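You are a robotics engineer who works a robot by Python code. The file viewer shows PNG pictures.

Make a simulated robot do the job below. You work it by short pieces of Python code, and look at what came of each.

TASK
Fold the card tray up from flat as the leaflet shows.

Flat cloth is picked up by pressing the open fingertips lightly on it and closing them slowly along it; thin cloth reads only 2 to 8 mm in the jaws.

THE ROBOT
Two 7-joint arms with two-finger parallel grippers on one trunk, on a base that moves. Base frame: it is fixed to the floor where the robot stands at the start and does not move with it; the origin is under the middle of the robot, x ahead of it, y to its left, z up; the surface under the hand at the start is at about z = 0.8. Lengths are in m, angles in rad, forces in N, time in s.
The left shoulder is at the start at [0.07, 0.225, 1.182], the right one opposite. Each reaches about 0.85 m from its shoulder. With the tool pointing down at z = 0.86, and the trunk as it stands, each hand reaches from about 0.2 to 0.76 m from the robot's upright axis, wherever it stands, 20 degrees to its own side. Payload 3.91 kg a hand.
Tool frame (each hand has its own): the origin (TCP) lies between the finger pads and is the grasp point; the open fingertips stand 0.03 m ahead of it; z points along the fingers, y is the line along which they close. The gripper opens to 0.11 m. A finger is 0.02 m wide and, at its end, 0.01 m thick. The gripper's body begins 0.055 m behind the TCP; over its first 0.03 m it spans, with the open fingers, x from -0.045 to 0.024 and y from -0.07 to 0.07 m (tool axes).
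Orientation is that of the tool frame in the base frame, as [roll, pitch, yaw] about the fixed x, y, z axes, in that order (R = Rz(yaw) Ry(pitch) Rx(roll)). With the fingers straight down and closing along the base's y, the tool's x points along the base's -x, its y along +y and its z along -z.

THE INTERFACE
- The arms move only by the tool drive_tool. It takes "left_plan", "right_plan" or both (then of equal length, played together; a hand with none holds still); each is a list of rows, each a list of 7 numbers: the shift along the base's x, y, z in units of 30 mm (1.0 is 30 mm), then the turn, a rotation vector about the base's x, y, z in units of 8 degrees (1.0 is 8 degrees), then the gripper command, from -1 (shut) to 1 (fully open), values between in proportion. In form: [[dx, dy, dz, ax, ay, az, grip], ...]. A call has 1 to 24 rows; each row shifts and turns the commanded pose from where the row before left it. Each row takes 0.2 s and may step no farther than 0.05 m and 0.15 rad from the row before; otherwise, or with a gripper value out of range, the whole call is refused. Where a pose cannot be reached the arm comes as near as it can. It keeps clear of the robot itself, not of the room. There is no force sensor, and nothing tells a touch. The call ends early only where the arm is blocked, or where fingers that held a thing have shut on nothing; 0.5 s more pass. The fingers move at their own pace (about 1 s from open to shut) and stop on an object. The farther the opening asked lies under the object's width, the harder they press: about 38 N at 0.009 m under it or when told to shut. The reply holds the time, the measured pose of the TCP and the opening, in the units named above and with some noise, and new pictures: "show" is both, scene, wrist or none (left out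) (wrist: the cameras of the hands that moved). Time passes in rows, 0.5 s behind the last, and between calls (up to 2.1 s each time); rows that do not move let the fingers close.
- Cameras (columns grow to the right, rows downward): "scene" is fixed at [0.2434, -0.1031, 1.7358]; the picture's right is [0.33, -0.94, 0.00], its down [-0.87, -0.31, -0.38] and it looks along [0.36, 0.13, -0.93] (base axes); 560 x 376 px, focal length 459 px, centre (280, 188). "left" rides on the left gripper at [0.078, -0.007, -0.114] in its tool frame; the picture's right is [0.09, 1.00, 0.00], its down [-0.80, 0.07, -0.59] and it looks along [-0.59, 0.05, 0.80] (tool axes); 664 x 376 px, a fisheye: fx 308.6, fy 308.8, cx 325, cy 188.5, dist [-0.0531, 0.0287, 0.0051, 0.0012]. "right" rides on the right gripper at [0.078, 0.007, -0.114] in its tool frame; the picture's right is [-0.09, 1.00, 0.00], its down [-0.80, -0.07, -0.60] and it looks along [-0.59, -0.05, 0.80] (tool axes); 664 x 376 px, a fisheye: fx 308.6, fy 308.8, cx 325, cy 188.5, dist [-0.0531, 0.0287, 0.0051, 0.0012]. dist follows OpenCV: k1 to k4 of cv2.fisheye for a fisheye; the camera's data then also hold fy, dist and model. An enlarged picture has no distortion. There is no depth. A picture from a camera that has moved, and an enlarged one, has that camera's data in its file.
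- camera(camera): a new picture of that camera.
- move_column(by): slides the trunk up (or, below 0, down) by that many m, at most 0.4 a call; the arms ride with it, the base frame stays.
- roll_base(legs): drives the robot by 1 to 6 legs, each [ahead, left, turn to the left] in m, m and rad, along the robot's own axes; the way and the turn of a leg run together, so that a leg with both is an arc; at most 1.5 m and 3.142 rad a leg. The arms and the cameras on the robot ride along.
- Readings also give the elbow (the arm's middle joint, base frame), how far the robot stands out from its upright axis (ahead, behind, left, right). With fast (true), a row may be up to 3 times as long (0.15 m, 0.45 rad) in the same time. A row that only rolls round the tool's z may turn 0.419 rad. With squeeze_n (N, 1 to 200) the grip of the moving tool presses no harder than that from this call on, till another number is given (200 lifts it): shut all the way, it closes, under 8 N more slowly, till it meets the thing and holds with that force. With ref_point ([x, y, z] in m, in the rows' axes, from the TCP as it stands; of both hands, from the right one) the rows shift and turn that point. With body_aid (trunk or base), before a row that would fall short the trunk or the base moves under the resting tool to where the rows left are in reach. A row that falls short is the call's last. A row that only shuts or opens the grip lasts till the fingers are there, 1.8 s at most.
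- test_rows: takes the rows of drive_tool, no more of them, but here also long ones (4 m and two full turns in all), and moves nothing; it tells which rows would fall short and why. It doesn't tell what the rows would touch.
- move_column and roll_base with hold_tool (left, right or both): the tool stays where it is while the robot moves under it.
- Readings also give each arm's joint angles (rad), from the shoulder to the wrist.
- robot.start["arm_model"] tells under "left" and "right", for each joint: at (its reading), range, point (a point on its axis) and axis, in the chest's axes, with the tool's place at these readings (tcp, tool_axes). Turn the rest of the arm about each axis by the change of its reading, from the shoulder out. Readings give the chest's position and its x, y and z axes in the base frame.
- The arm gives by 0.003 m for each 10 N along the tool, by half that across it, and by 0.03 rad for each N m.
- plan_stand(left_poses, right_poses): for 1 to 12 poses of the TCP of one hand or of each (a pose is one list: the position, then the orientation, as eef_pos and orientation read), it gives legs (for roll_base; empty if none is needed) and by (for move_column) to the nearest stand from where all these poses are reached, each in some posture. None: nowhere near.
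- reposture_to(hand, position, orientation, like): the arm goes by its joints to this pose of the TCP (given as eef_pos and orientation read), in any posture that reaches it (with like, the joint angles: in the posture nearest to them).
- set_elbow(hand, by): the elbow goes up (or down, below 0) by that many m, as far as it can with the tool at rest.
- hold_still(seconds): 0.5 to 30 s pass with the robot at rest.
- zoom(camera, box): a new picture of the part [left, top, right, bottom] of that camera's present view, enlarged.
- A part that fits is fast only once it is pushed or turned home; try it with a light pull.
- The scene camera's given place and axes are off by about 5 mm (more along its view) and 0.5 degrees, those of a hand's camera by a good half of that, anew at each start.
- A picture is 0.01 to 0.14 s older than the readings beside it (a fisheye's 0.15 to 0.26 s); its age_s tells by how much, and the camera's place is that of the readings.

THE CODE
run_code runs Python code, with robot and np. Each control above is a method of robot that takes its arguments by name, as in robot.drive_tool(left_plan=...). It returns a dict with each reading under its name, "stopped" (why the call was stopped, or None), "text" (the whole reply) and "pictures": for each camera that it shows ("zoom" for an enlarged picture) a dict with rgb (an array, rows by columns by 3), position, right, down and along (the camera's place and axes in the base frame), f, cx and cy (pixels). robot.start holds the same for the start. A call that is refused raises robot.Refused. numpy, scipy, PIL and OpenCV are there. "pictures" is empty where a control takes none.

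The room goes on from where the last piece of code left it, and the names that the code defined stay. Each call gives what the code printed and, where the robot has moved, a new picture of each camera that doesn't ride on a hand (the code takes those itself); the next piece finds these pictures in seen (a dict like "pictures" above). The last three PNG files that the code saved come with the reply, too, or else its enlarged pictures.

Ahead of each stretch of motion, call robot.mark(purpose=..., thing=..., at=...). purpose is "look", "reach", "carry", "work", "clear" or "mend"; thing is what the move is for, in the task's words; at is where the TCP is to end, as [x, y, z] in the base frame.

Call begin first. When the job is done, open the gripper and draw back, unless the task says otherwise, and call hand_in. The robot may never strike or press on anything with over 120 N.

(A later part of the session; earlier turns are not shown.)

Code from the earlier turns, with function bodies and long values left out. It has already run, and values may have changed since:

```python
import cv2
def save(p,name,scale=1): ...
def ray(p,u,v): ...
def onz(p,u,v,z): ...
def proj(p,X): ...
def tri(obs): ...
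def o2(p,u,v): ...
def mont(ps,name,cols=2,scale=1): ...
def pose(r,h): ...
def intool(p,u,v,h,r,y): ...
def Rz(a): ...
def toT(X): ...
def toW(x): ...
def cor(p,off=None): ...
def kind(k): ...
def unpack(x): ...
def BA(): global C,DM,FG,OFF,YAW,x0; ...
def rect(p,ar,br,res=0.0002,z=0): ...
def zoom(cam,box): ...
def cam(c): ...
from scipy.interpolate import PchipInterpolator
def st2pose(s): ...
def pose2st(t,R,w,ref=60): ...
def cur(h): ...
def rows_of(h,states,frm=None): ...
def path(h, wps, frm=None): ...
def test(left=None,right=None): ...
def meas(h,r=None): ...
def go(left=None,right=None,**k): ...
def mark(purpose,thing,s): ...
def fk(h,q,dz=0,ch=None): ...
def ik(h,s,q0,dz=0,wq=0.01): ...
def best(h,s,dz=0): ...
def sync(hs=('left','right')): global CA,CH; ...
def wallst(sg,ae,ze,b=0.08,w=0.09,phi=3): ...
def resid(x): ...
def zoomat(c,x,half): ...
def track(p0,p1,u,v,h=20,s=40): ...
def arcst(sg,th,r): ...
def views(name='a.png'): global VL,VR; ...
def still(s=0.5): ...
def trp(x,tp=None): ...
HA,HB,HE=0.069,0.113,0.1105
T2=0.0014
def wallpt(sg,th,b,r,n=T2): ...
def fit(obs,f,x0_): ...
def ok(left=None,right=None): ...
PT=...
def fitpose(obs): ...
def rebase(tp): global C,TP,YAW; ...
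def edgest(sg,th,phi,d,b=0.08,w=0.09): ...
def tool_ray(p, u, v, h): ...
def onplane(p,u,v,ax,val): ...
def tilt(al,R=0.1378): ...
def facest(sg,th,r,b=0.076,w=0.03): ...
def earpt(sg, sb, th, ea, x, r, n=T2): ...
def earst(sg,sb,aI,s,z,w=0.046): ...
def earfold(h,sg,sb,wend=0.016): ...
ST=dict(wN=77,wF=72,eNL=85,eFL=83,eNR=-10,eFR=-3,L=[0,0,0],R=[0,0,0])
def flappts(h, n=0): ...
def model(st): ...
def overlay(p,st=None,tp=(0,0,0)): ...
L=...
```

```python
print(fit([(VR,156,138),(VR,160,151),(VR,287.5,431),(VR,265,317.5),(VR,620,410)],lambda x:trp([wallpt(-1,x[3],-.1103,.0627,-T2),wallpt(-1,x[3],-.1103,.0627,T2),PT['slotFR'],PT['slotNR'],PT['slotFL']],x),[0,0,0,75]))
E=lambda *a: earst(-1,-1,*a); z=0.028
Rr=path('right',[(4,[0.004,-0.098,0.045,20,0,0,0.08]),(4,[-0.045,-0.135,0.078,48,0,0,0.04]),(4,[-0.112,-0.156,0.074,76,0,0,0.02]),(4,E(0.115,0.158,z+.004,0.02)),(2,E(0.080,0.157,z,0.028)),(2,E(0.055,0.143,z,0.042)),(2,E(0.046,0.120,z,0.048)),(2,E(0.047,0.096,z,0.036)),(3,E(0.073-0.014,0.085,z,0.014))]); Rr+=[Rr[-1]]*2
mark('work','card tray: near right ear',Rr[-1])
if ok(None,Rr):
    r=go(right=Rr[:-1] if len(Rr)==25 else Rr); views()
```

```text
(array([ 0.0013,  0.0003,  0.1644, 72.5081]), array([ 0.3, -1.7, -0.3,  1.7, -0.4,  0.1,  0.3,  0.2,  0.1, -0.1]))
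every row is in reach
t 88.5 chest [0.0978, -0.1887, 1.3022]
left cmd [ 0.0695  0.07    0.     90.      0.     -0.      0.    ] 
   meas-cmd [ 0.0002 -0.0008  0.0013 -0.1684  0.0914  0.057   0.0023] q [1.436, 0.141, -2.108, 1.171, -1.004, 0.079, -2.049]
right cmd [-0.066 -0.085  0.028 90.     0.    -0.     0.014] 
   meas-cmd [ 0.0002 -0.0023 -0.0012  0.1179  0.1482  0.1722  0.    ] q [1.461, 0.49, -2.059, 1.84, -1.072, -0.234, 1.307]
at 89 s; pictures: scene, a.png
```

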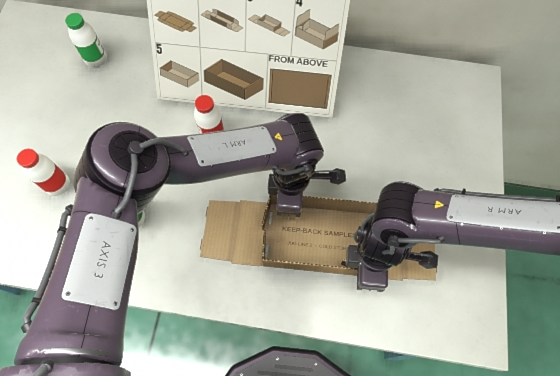

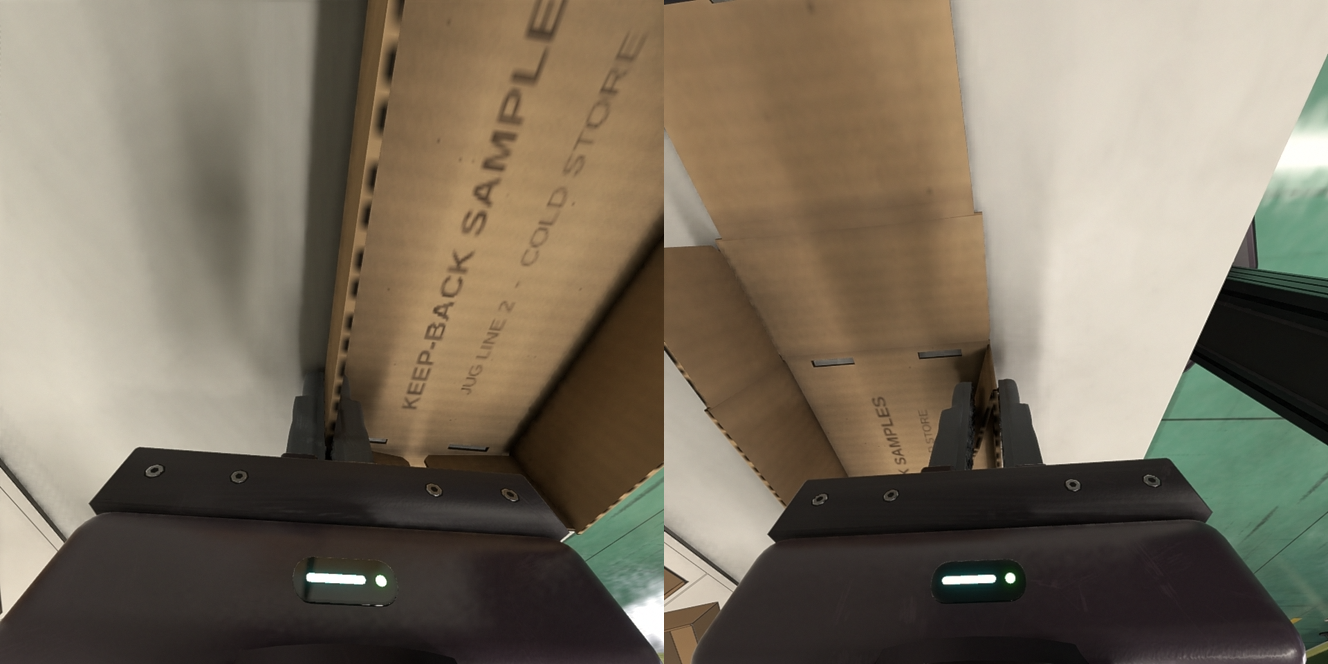

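```python
z=0.028; EN=lambda *a: earst(-1,-1,*a); EF=lambda *a: earst(1,-1,*a)
Rr=path('right',[(2,EN(0.050,0.106,z,0.030)),(2,EN(0.038,0.140,0.035,0.038)),(2,[0.0,-0.158,0.060,90,0,0,0.02]),(1,[0.045,-0.163,0.068,90,0,0,0.016]),(2,EF(0.095,0.162,0.066,0.014)),(2,EF(0.096,0.158,z+.004,0.014)),(2,EF(0.066,0.152,z,0.028)),(2,EF(0.047,0.138,z,0.034)),(2,EF(0.042,0.116,z,0.034)),(2,EF(0.046,0.095,z,0.027)),(2,EF(0.0705-0.0125,0.085,z,0.0125))]); Rr+=[Rr[-1]]*2
mark('work','card tray: far right ear',Rr[-1])
if ok(None,Rr):
    r=go(right=Rr); views()
```

```text
every row is in reach
t 93.2 chest [0.0972, -0.1882, 1.303]
left cmd [ 0.0695  0.07    0.     90.      0.     -0.      0.    ] 
   meas-cmd [ 0.0001 -0.0003  0.0013 -0.1684  0.0914  0.057   0.0023] q [1.445, 0.136, -2.128, 1.176, -0.99, 0.089, -2.037]
right cmd [ 0.0643 -0.085   0.028  90.      0.     -0.      0.0125] 
   meas-cmd [-0.0001 -0.0002 -0.0011 -0.2257 -0.0915 -0.0569 -0.0003] q [1.473, 0.323, -2.04, 1.337, -1.059, 0.016, 1.04]
at 93 s; pictures: scene, a.png
```

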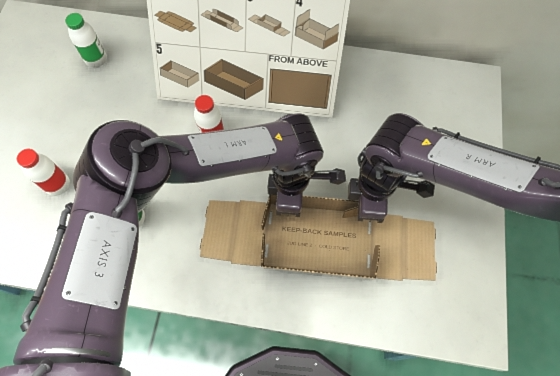

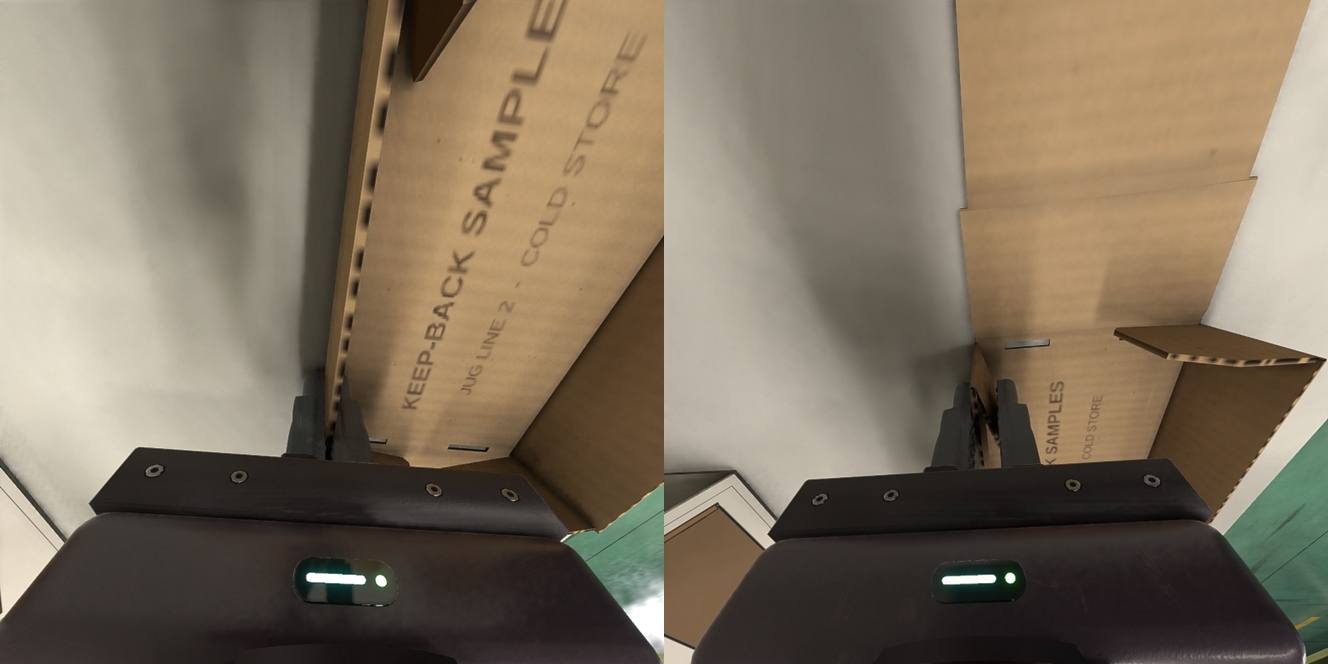

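```python
from scipy.optimize import minimize
def fingers(s,z,lam,w):
    l=np.radians(lam); up=np.array([np.sin(l),np.cos(l)]); ou=np.array([np.cos(l),-np.sin(l)]); c=np.array([s,z])
    pr=[(0,0),(.005,0),(.008,.003),(.015,.022),(.019,.06),(.019,.085),(0,.085)]
    return [np.array([c+sg*ou*(w/2+t)+up*d for t,d in pr])[::int(sg)] for sg in(-1,1)]
def contacts(h,F):
    f=flappts(h)[:4]; out={}
    for k,P_ in enumerate(F):
        e=np.roll(P_,-1,0)-P_; n=np.stack([e[:,1],-e[:,0]],1); n/=np.linalg.norm(n,axis=1)[:,None]
        for i in(1,2,3):
            dd=((f[i]-P_)*n).sum(1); j=dd.argmax(); t=(f[i]-P_[j])@e[j]/np.linalg.norm(e[j])
            out[(k,'v',i)]=(T2-dd[j],t+sum(np.linalg.norm(e[:j],axis=1)))
        tips=P_[:3] if k else P_[-3:]
        for j,p in enumerate(tips):
            for i in(0,2):
                d=f[i+1]-f[i]; l=np.linalg.norm(d); d=d/l; t=(p-f[i])@d; g=(p-f[i])@np.array([d[1],-d[0]])
                out[(k,j,i)]=((T2-g) if(0<t<l and g>-0.006) else -1,t)
    return out
def sim2d(wps,mu,kk=(1,.96,.96),sub=8):
    ts=np.cumsum([w[0] for w in wps]); f=PchipInterpolator(ts,np.array([w[1:] for w in wps]))
    h=np.array([10.,2,2]); hm=h.copy(); log=[]; prev={}; K=0.28*np.array(kk)
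    for t in np.arange(ts[0],ts[-1]+1e-6,1/sub):
        F=fingers(*f(t))
        def En(x):
            st0=np.maximum(.55*(hm-10),0); ex=np.maximum(x-np.maximum(hm,10),0)
            e=(.5*K*(np.radians(x-st0)**2-.55*np.radians(ex)**2)).sum()+50*np.radians(max(x[0]-90.5,0))**2
            for k,(p,tt) in contacts(x,F).items():
                if p>0: e+=.5*1e4*p*p
                if k in prev: e+=mu*prev[k][0]*np.sqrt((tt-prev[k][1])**2+1e-8)
            return e*1e3
        h=minimize(En,h,method='Nelder-Mead',options=dict(initial_simplex=np.vstack([h,h+np.eye(3)]),xatol=.02,fatol=1e-3)).x; hm=np.maximum(hm,h)
        prev={k:(p*1e4,tt) for k,(p,tt) in contacts(h,F).items() if p>0}
        log.append((t,h.copy(),F,prev))
    return log
def UO(U,lam,w): l=np.radians(lam); return (U[0]+w/2*np.cos(l),U[1]-w/2*np.sin(l),lam,w)
def OO(O,lam,w): l=np.radians(lam); return (O[0]-w/2*np.cos(l),O[1]+w/2*np.sin(l),lam,w)
WP=[(0,0.24,0.005,40,0),(3,)+UO((0.216,0.036),42,0.004),(3,)+UO((0.182,0.07),45,0.04),(3,)+UO((0.135,0.088),45,0.055),(4,)+OO((0.120,0.048),45,0.055),(3,)+OO((0.116,0.048),25,0.055),(4,)+OO((0.116,0.045),0,0.051),(3,)+OO((0.116,0.029),0,0.036),(3,)+OO((0.116,0.017),0,0.018),(2,0.11,0.015,0,0.0095)]
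import time
def show(WP,cases):
    ims=[]
    for mu,kk in cases:
        t0=time.time(); log=sim2d(WP,mu,kk); im=np.full((330,660,3),255,np.uint8); px=lambda P_:np.int32(np.c_[(P_[:,0]-.03)*2400,320-P_[:,1]*2400])
        print('mu',mu,kk)
        for t,h,F,c in log[::16]+log[-1:]:
            print(t,np.round(h),{k:(round(v[0],1),round(v[1],3)) for k,v in c.items()}.__str__().replace('np.float64',''))
            cv2.polylines(im,[px(flappts(h))],False,(160,90,0),2)
            for P_,col in zip(F,((0,0,255),(0,170,0))): cv2.polylines(im,[px(P_)],True,col,1)
        ims.append(im)
    mont(ims,'a.png')
show(WP,[(0.1,(1,.96,.96)),(0.6,(1,.96,.96))])
```

```text
mu 0.1 (1, 0.96, 0.96)
0.0 [8. 5. 5.] {(0, 'v', 3): ((0.6), (0.087))}
2.0 [19.  8.  7.] {(0, 'v', 3): ((0.6), (0.078))}
4.0 [29. 11.  9.] {(0, 'v', 3): ((0.7), (0.076))}
6.0 [43. 13. 10.] {(0, 0, 2): ((1.3), (0.034))}
8.0 [60. 18. 13.] {(0, 0, 2): ((0.5), (0.033)), (0, 1, 2): ((1.2), (0.028))}
10.0 [74. 26. 19.] {(0, 1, 2): ((2.3), (0.028))}
12.0 [74. 42. 36.] {(0, 2, 2): ((2.2), (0.044)), (1, 0, 0): ((1.1), (0.052))}
14.0 [87. 38. 32.] {(0, 2, 2): ((2.0), (0.04)), (1, 0, 0): ((1.5), (0.049))}
16.0 [88. 47. 41.] {(0, 2, 2): ((2.5), (0.045)), (1, 0, 0): ((1.5), (0.049))}
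18.0 [87. 56. 50.] {(0, 2, 2): ((2.7), (0.048)), (1, 0, 0): ((2.0), (0.05))}
20.0 [88. 61. 56.] {(0, 2, 2): ((3.0), (0.049)), (1, 'v', 1): ((2.5), (0.18))}
22.0 [89. 69. 65.] {(0, 2, 2): ((3.5), (0.046)), (1, 'v', 1): ((3.5), (0.169))}
24.0 [88. 79. 75.] {(0, 2, 2): ((4.0), (0.045)), (1, 'v', 1): ((4.0), (0.159))}
26.0 [88. 86. 84.] {(0, 2, 2): ((4.3), (0.047)), (1, 'v', 1): ((4.4), (0.152))}
28.0 [89. 90. 90.] {(0, 2, 2): ((4.6), (0.047)), (1, 'v', 1): ((4.7), (0.15))}
28.0 [89. 90. 90.] {(0, 2, 2): ((4.6), (0.047)), (1, 'v', 1): ((4.7), (0.15))}
mu 0.6 (1, 0.96, 0.96)
0.0 [8. 5. 5.] {(0, 'v', 3): ((0.6), (0.087))}
2.0 [18. 10.  8.] {(0, 'v', 3): ((0.8), (0.079))}
4.0 [28. 12. 10.] {(0, 'v', 3): ((0.8), (0.076))}
6.0 [43. 13. 10.] {(0, 0, 2): ((1.4), (0.034))}
8.0 [59. 19. 14.] {(0, 0, 2): ((0.0), (0.033)), (0, 1, 2): ((1.9), (0.029))}
10.0 [74. 27. 20.] {(0, 1, 2): ((2.4), (0.029))}
12.0 [91. 28. 20.] {(0, 2, 2): ((2.4), (0.028))}
14.0 [91. 37. 28.] {(0, 2, 2): ((2.3), (0.037))}
16.0 [90. 47. 38.] {(0, 2, 2): ((2.5), (0.042))}
18.0 [87. 57. 48.] {(0, 2, 2): ((2.6), (0.048)), (1, 0, 0): ((0.5), (0.05))}
20.0 [88. 61. 57.] {(0, 2, 2): ((3.0), (0.049)), (1, 'v', 1): ((2.7), (0.18))}
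22.0 [88. 67. 68.] {(0, 2, 2): ((3.7), (0.047)), (1, 'v', 1): ((4.7), (0.169))}
24.0 [88. 79. 75.] {(0, 2, 2): ((4.0), (0.045)), (1, 'v', 1): ((3.9), (0.159))}
26.0 [88. 88. 82.] {(0, 2, 2): ((4.2), (0.047)), (1, 'v', 1): ((4.0), (0.152))}
28.0 [89. 90. 89.] {(0, 2, 2): ((4.6), (0.047)), (1, 'v', 1): ((4.6), (0.15))}
28.0 [89. 90. 89.] {(0, 2, 2): ((4.6), (0.047)), (1, 'v', 1): ((4.6), (0.15))}
at 93 s; pictures: a.png
```

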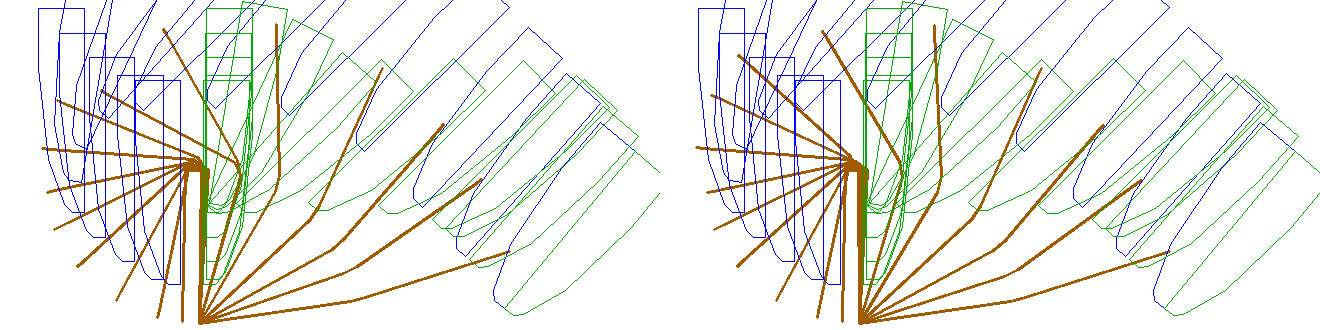

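```python
def endst(sb,s,z,lam,w,a=0.0): return [a,sb*s,z,0 if sb<0 else 180,0,sb*lam,w]
Rr=path('right',[(2,EF(0.046,0.106,0.028,0.028)),(2,EF(0.036,0.140,0.032,0.036)),(6,[0.025,-0.24,0.035,50,0,-16,0.01]),(8,endst(-1,0.268,0.010,40,0.0))])
sTilt=[0.0695,0.0707,0.0058,90,0,7,0.0]
L=[cur('left')]*12+path('left',[(5,sTilt)])
mark('reach','card tray: right end wall',endst(-1,0.238,0.006,40,0))
test(left=[sTilt,sTilt,cur('left')],right=[Rr[3],Rr[-1]]+[endst(-1,*w[1:]) for w in WP])
if ok(L,Rr):
    r=go(left=L,right=Rr); views(); A=zoom('scene',[190,160,470,320]); save(A,'b.png',2)
```

```text
left_plan 12 max step 0.007007695319695792 0.12217304763960309
right_plan 12 max step 0.15889649383031382 1.6880425449503986
every row is in reach
step too long right 0.022072467377337084 0.16391706785724897
at 93 s; pictures: scene
```

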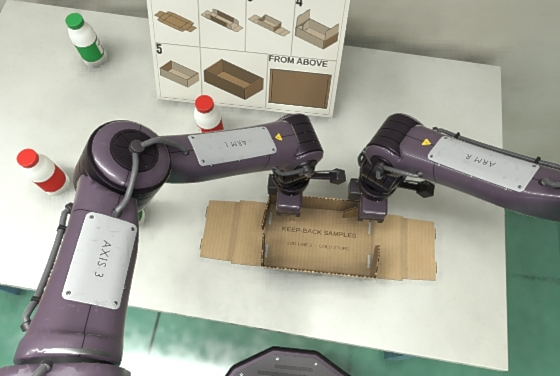

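```python
Rr=path('right',[(2,EF(0.046,0.106,0.028,0.028)),(2,EF(0.036,0.140,0.032,0.036)),(7,[0.025,-0.24,0.035,50,0,-16,0.01]),(9,endst(-1,0.268,0.010,40,0.0))])
L=[cur('left')]*14+path('left',[(5,sTilt)])
if ok(L,Rr):
    r=go(left=L,right=Rr); views(); A=zoom('scene',[190,160,470,320]); save(A,'b.png',2)
```

```text
every row is in reach
t 98.2 chest [0.0982, -0.1903, 1.3006]
left cmd [ 0.0695  0.0707  0.0058 90.      0.      7.      0.    ] 
   meas-cmd [-0.0009 -0.002   0.0025 -0.0451 -0.1426 -0.3536  0.0023] q [1.454, 0.257, -2.094, 1.276, -0.902, 0.094, -2.068]
right cmd [ -0.     -0.268   0.01    0.      0.    -40.      0.   ] 
   meas-cmd [-0.0013 -0.0015  0.0001  0.3832 -0.0426 -0.1991  0.    ] q [1.134, 1.094, -1.806, 1.353, -0.714, 0.607, 1.88]
at 98 s; pictures: scene, a.png, b.png
```

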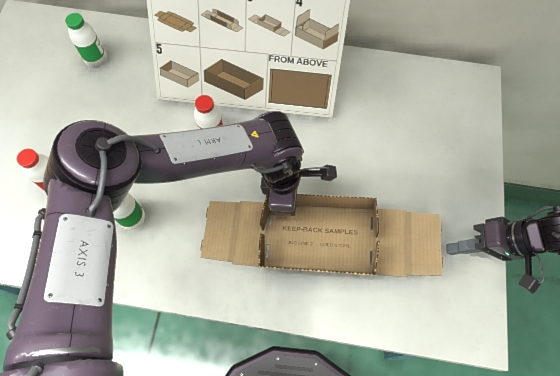

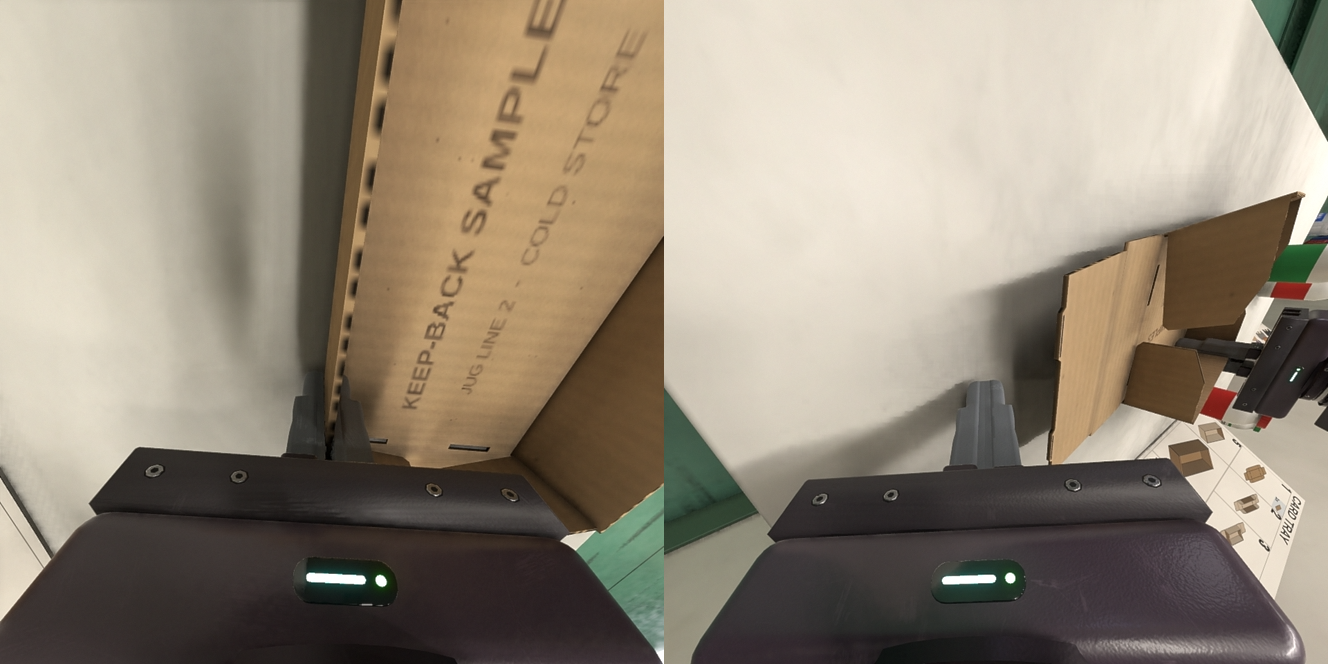

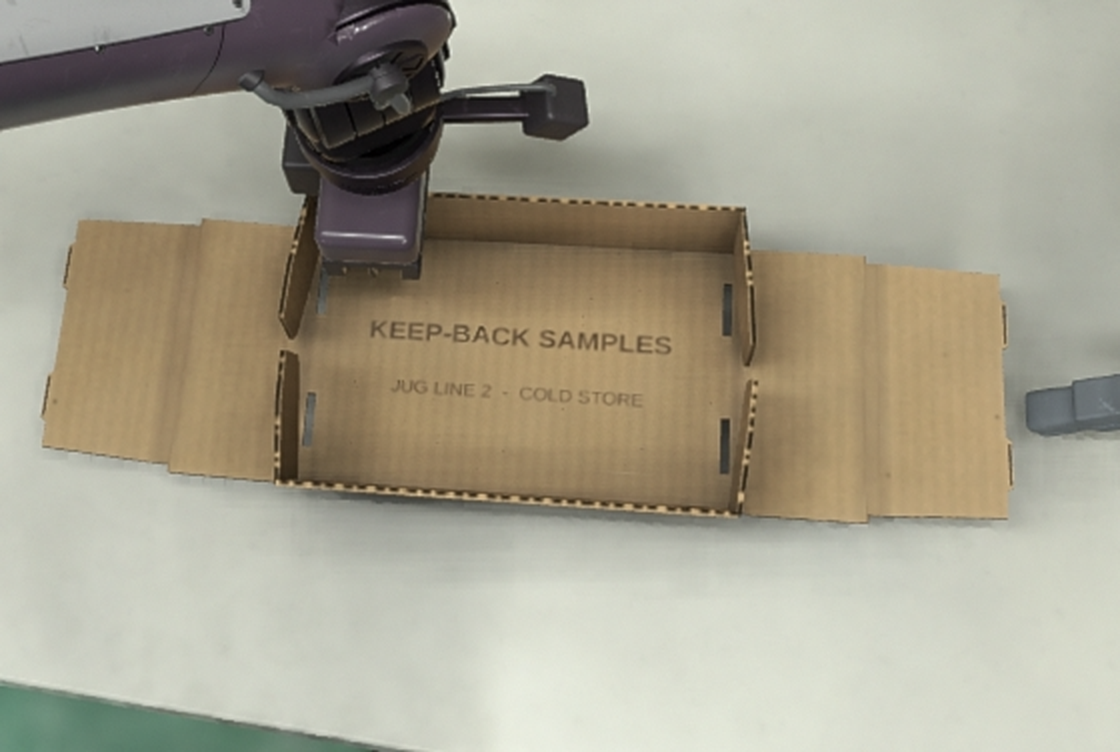

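```python
cs=[toT(tri([(cor(A),a/2,b/2),(cor(VR),c,d)])[0]) for a,b,c,d in[(1008,519,400,277),(998,275,388,463)]]; print(cs)
assert min(c[2] for c in cs)>0.028
Rr=path('right',[(3,endst(-1,0.238,0.008,40,0))]+[(w[0],endst(-1,*w[1:])) for w in WP[1:4]]+[(3,endst(-1,*OO((0.135,0.049),45,0.055)))])
L=[cur('left')]*3+path('left',[(5,[0.0695,0.07,-0.001,90,0,0,0])])
mark('work','card tray: right end wall',Rr[-1])
if ok(L,Rr):
    r=go(left=L,right=Rr+[Rr[-1]]); views(); A=zoom('scene',[240,170,440,304]); save(A,'b.png',2)
```

```text
[array([-0.062 , -0.2421,  0.0382]), array([ 0.0607, -0.2395,  0.0398])]
every row is in reach
t 101.5 chest [0.0977, -0.1898, 1.3027]
left cmd [ 0.0695  0.07   -0.001  90.      0.     -0.      0.    ] 
   meas-cmd [-0.0012 -0.      0.0019 -0.4551  0.1504  0.228   0.0023] q [1.449, 0.145, -2.126, 1.187, -0.988, 0.089, -2.04]
right cmd [  0.      -0.1156   0.0684   0.      -0.     -45.       0.055 ] 
   meas-cmd [-0.0007 -0.0032 -0.001  -0.5274 -0.0948  0.1601  0.0006] q [1.117, 1.031, -1.667, 1.672, -0.668, 0.382, 2.183]
at 102 s; pictures: scene, a.png, b.png
```

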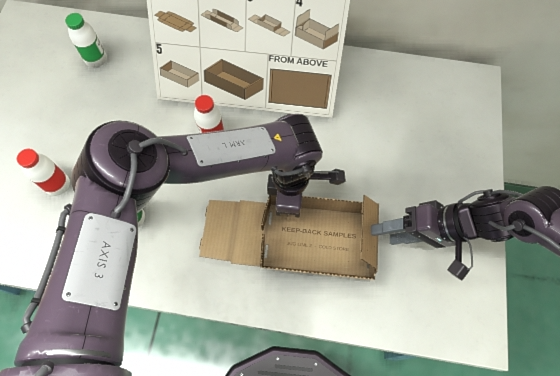

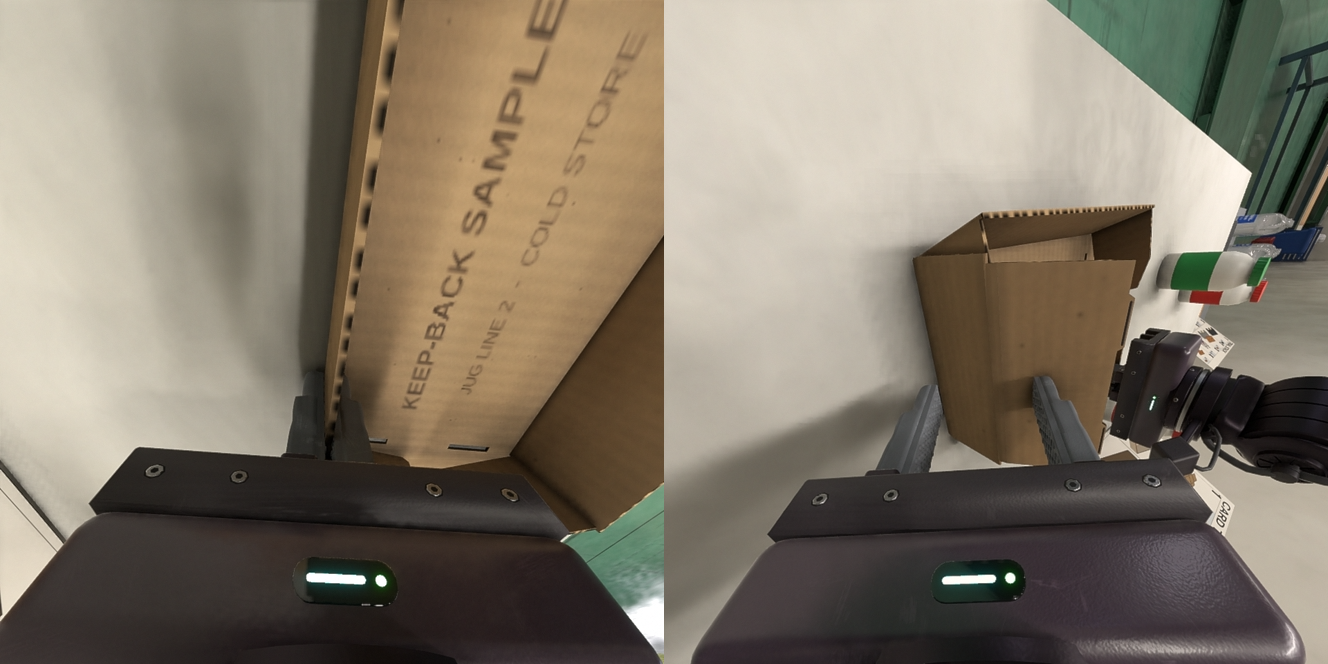

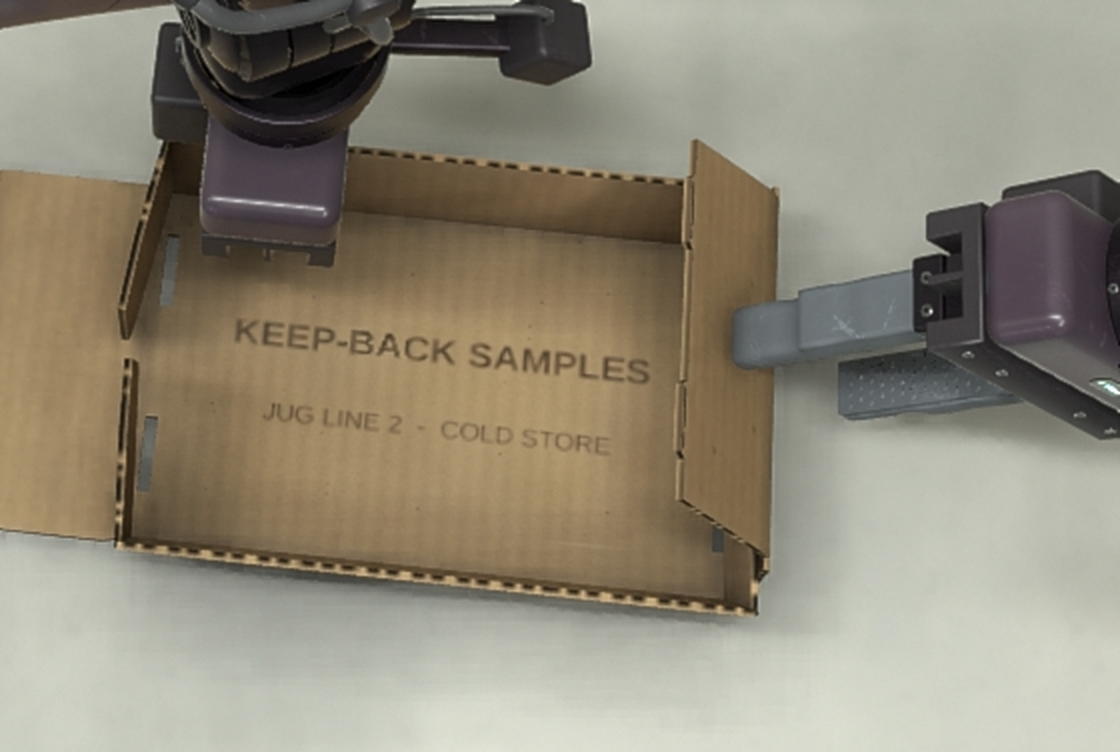

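```python
def fp(sb,h,i,a,n=0):
    f=flappts(h); ang=np.radians(sum(h[:max(i,1)])); q=f[i]+n*np.array([-np.sin(ang),np.cos(ang)]); return [a,sb*q[0],q[1]]
obs=[o2(A,148,454),o2(A,170,270),o2(A,757,611),o2(A,678,499),o2(A,694,140),o2(A,765,576),o2(A,777,188),(VR,250,258),(VR,317,216),(VR,323,253),(VR,471,261),(VR,286,433)]
def f(x):
    h=x[4:7]; return trp([PT['slotNL'],PT['slotFL'],wallpt(-1,x[3],-.1103,.0627,0),fp(-1,h,3,-.063),fp(-1,h,3,.063),fp(-1,h,1,-.07),fp(-1,h,1,.07),fp(-1,h,0,-.069,-T2),wallpt(-1,x[3],-.1103,.0627,0),fp(-1,h,1,-.07),fp(-1,h,3,-.063,-T2),fp(-1,h,0,.069,-T2)],x)
x,e=fit(obs,f,[0,0,0,72,85,25,20]); print(x,e)
print(fit(obs[7:],lambda y:f(np.r_[y,x[3:]])[7:],x[:3]))
ST.update(wN=x[3],wF=90,eNR=90,eFR=90,R=list(x[4:7])); mont([overlay(A,tp=x[:3]),overlay(VR,tp=x[:3])],'a.png')
```

```text
[-0.0012  0.0039 -1.0597 76.2831 91.1886 30.8237  1.2328] [-3.7 -1.5 -2.8 -1.4 -3.4  0.3  0.6 -0.1  0.9 -0.3 -3.8 -2.8 -3.3  0.8 -4.7  0.4 -2.2  0.8 -3.8 -0.4 -3.7 -2.3 -4.1  0.7]
(array([-0.0011,  0.0068, -0.8846]), array([-0.9,  0.6,  2. ,  1.7,  0.1,  0. , -1.4, -2.2, -1.4, -0.5]))
at 102 s; pictures: a.png
```

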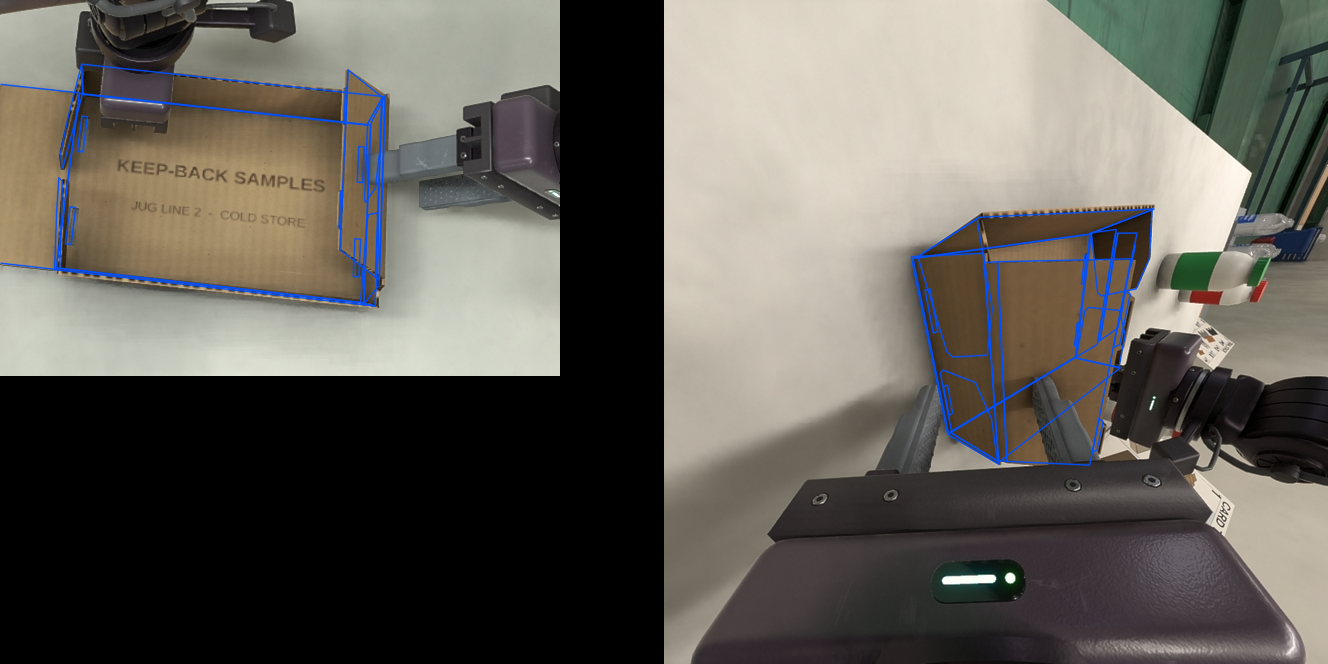

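```python
print(fit(obs[:7],lambda y:f(y)[:7],x))
print('O scene',onplane(A,839/2,365/2,2,0.048),onplane(A,840/2,414/2,2,0.048))
print('O hand',onplane(VR,271,384,0,-0.0104),onplane(VR,278,417,0,0.009))
print('O tri',toT(tri([(cor(A),420,207),(cor(VR),271,384)])[0]))
for nm,a,b in[('wall top',obs[2],obs[8]),('end top',obs[5],obs[9]),('free',obs[3],obs[10])]:
    X,e=tri([(cor(a[0]),)+a[1:],(cor(b[0]),)+b[1:]]); print(nm,toT(X),e)
print('h1',onplane(VR,250,258,0,-0.072),onplane(VR,286,433,0,0.066),onplane(VR,250,258,2,-0.002),onplane(VR,286,433,2,-0.002))
print(toT(cor(VR)['position']))
B=zoomat('right',[-0.02,-0.113,0.04],75); save(B,'a.png',1.5)
```

```text
(array([-0.0016,  0.0015, -0.9035, 76.7961, 91.1542, 34.626 ,  0.0025]), array([-0.5, -0.2,  0. , -0.3,  0.5,  0. ,  0.2,  0.8, -0. ,  0.8,  0. , -2.3, -0.3,  1.2]))
O scene [ 0.0071 -0.1376  0.048 ] [-0.0111 -0.138   0.048 ]
O hand [-0.0104 -0.138   0.0436] [ 0.009  -0.1421  0.0498]
O tri [-0.0104 -0.1386  0.0445]
wall top [-0.0873 -0.1065  0.0627] [0.0001, 0.0001]
end top [-0.0745 -0.1083  0.0661] [0.0014, 0.0014]
free [-0.0653 -0.0696  0.1198] [0.0008, 0.0008]
h1 [-0.072  -0.105  -0.0028] [ 0.066  -0.1085  0.0004] [-0.072  -0.1055 -0.002 ] [ 0.0681 -0.107  -0.002 ]
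[-0.0818 -0.2145  0.1728]
at 102 s; pictures: a.png
```

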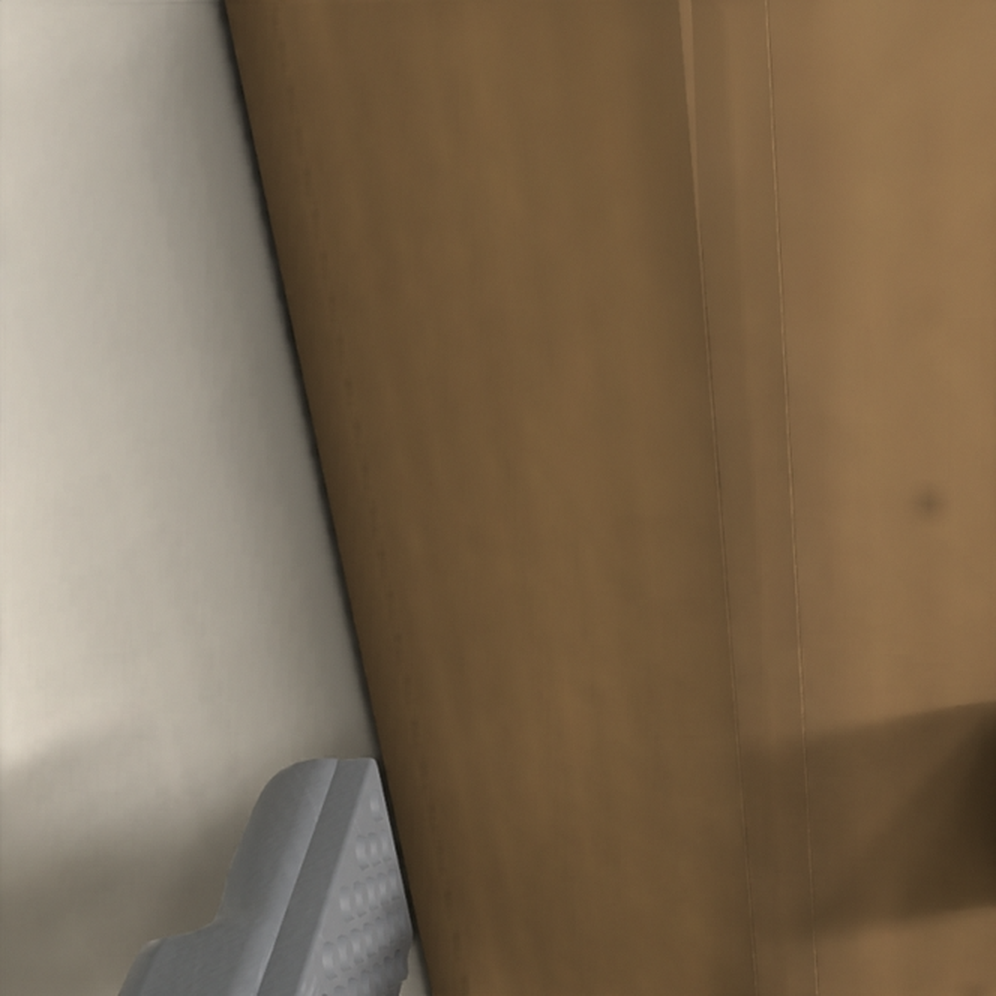

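```python
so=0.113
Rr=path('right',[(3,endst(-1,*OO((so+.002,0.049),40,0.055))),(3,endst(-1,*OO((so,0.048),21,0.055))),(4,endst(-1,*OO((so+.001,0.044),0,0.050)))]); Rr+=[Rr[-1]]
mark('work','card tray: right inner wall',endst(-1,0.109,0.015,0,0.01))
if ok(None,Rr):
    r=go(right=Rr); views(); A=zoom('scene',[240,170,440,304]); save(A,'b.png',2)
```

```text
every row is in reach
t 103.8 chest [0.0955, -0.1878, 1.3001]
left cmd [ 0.0695  0.07   -0.001  90.      0.     -0.      0.    ] 
   meas-cmd [-0.0012  0.0005  0.0017 -0.226  -0.2638 -0.1708  0.0023] q [1.447, 0.138, -2.128, 1.182, -0.991, 0.084, -2.035]
right cmd [ 0.    -0.089  0.044  0.     0.    -0.     0.05 ] 
   meas-cmd [-0.0008  0.0006  0.0037 -0.1227 -0.0009 -0.435  -0.0003] q [1.358, 0.503, -1.805, 1.625, -1.234, -0.204, 2.677]
at 104 s; pictures: scene, a.png, b.png
```

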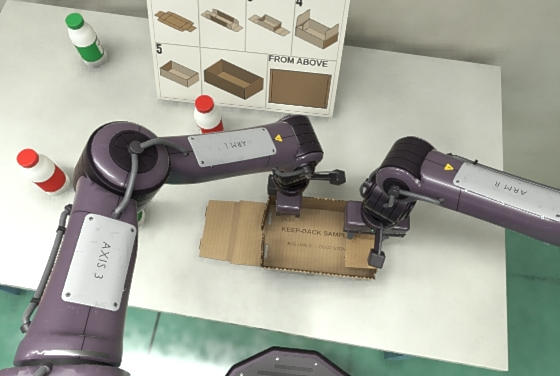

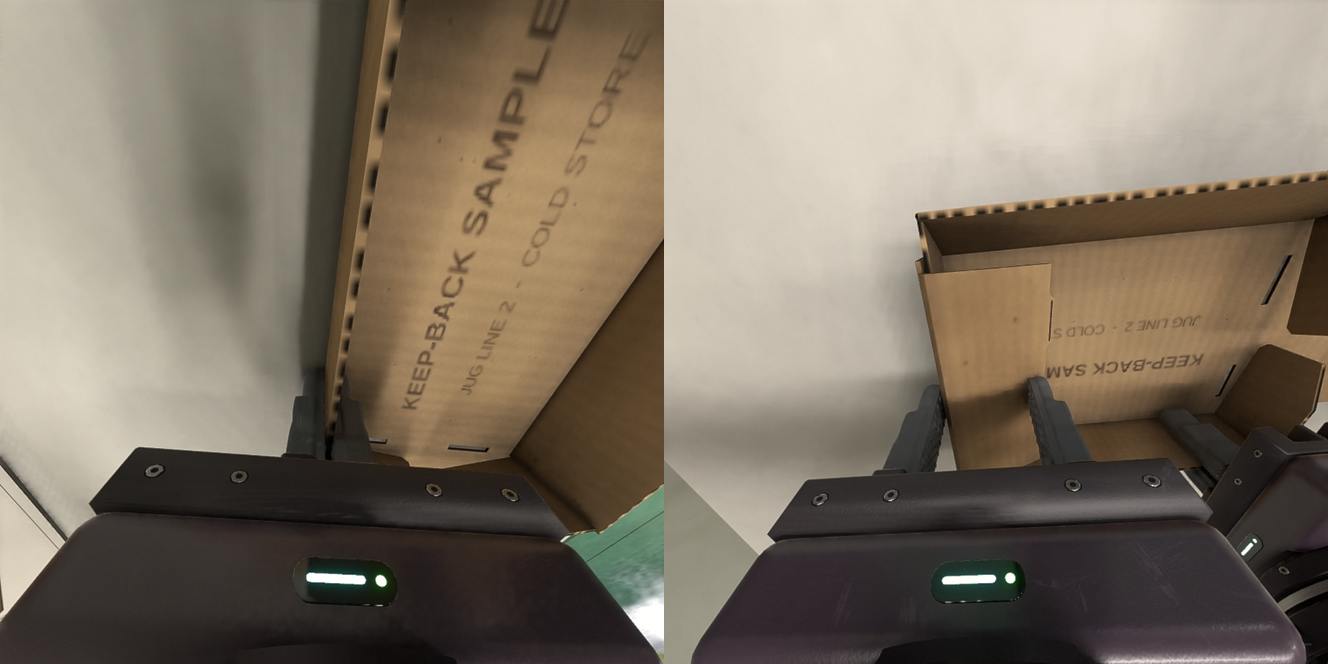

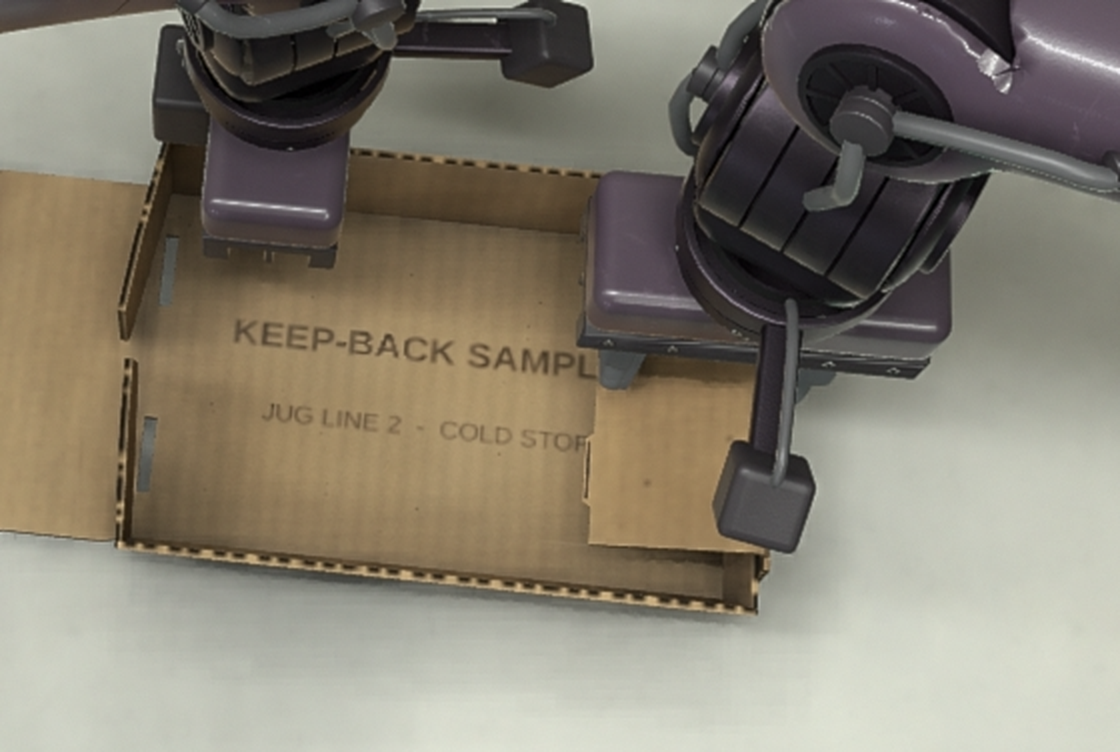

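```python
B=zoomat('right',[-0.06,-0.105,0.06],45); save(B,'a.png',1.5)
obs=[(VR,613,280),(VR,561,380),(VR,252,215),(VR,387,263),(VR,255,260),o2(A,148,454),o2(A,170,271),o2(A,757,611),o2(A,590,543),o2(A,765,578)]
def f(x):
    h=x[4:7]; return trp([PT['slotNL'],PT['slotFL'],wallpt(-1,x[3],-.1103,.0627,0),fp(-1,h,3,-.063,-T2),fp(-1,h,1,-.07),PT['slotNL'],PT['slotFL'],wallpt(-1,x[3],-.1103,.0627,0),fp(-1,h,3,-.063,-T2),fp(-1,h,1,-.07)],x)
x,e=fit(obs,f,[0,0,0,76,90,60,50]); print(x,e)
```

```text
[-0.0012 -0.0003 -1.0067 76.5479 92.4659 19.2117 92.9625] [ 7.8  3.3  5.5  5.5 -3.3  0.6  0.4 -1.  -0.1 -2.2  2.  -0.8  2.6 -1.3  3.   0.4  0.7  0.3  0.5 -3.6]
at 104 s; pictures: a.png
```

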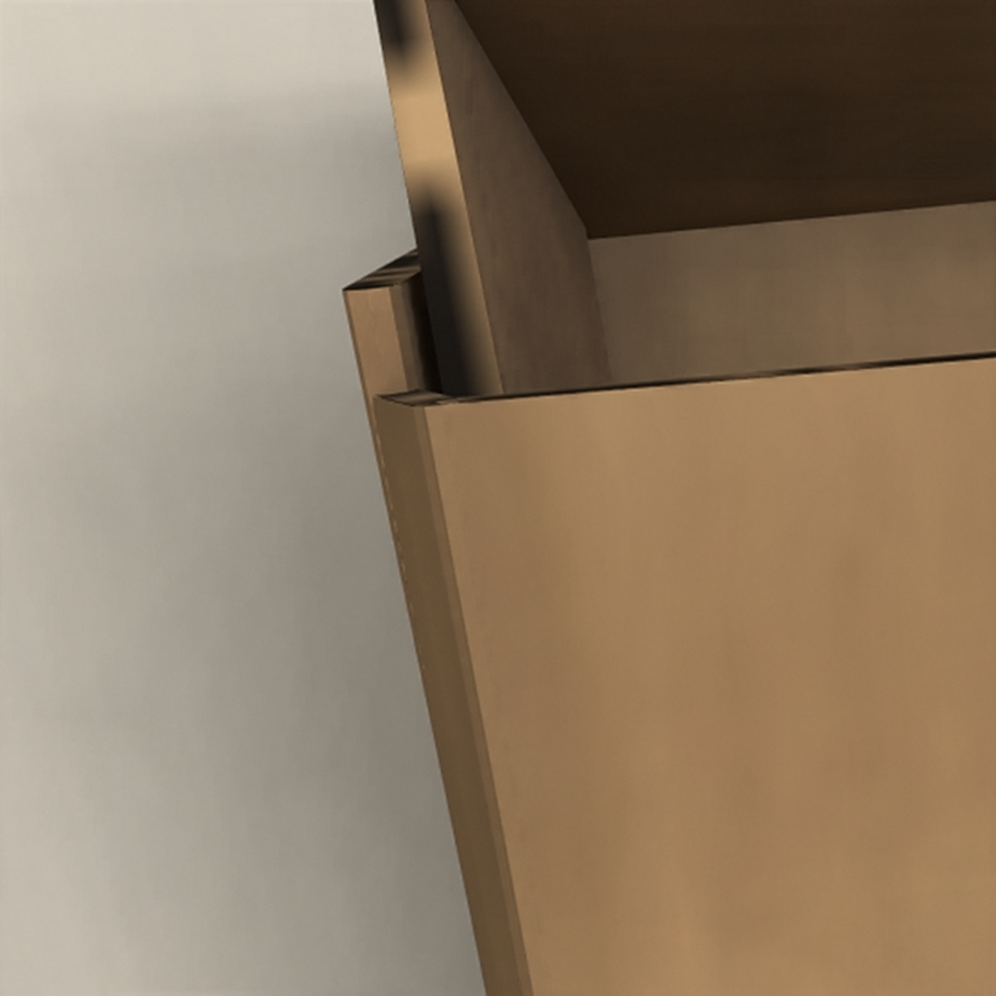

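```python
so=0.114
Rr=path('right',[(3,endst(-1,*OO((so,0.028),0,0.036))),(3,endst(-1,*OO((so,0.017),0,0.019))),(2,endst(-1,0.1093,0.014,0,0.007))]); Rr+=[Rr[-1]]*2
if ok(None,Rr):
    r=go(right=Rr); views(); A=zoom('scene',[240,170,440,304]); save(A,'b.png',2); B=zoomat('right',[-0.055,-0.10,0.04],75); save(B,'c.png',1.5)
```

```text
every row is in reach
t 106.4 chest [0.0905, -0.1881, 1.3015]
left cmd [ 0.0695  0.07   -0.001  90.      0.     -0.      0.    ] 
   meas-cmd [-0.0014 -0.0002  0.0022 -0.1691 -0.4928 -0.1704  0.0023] q [1.442, 0.126, -2.131, 1.161, -0.991, 0.089, -2.037]
right cmd [ 0.     -0.1093  0.014   0.      0.     -0.      0.007 ] 
   meas-cmd [ 0.0011  0.014   0.0211  0.1695 -0.3381 -1.9257  0.0271] q [1.328, 0.543, -1.81, 1.606, -1.176, -0.204, 2.602]
at 111 s; pictures: scene, a.png, b.png, c.png
```

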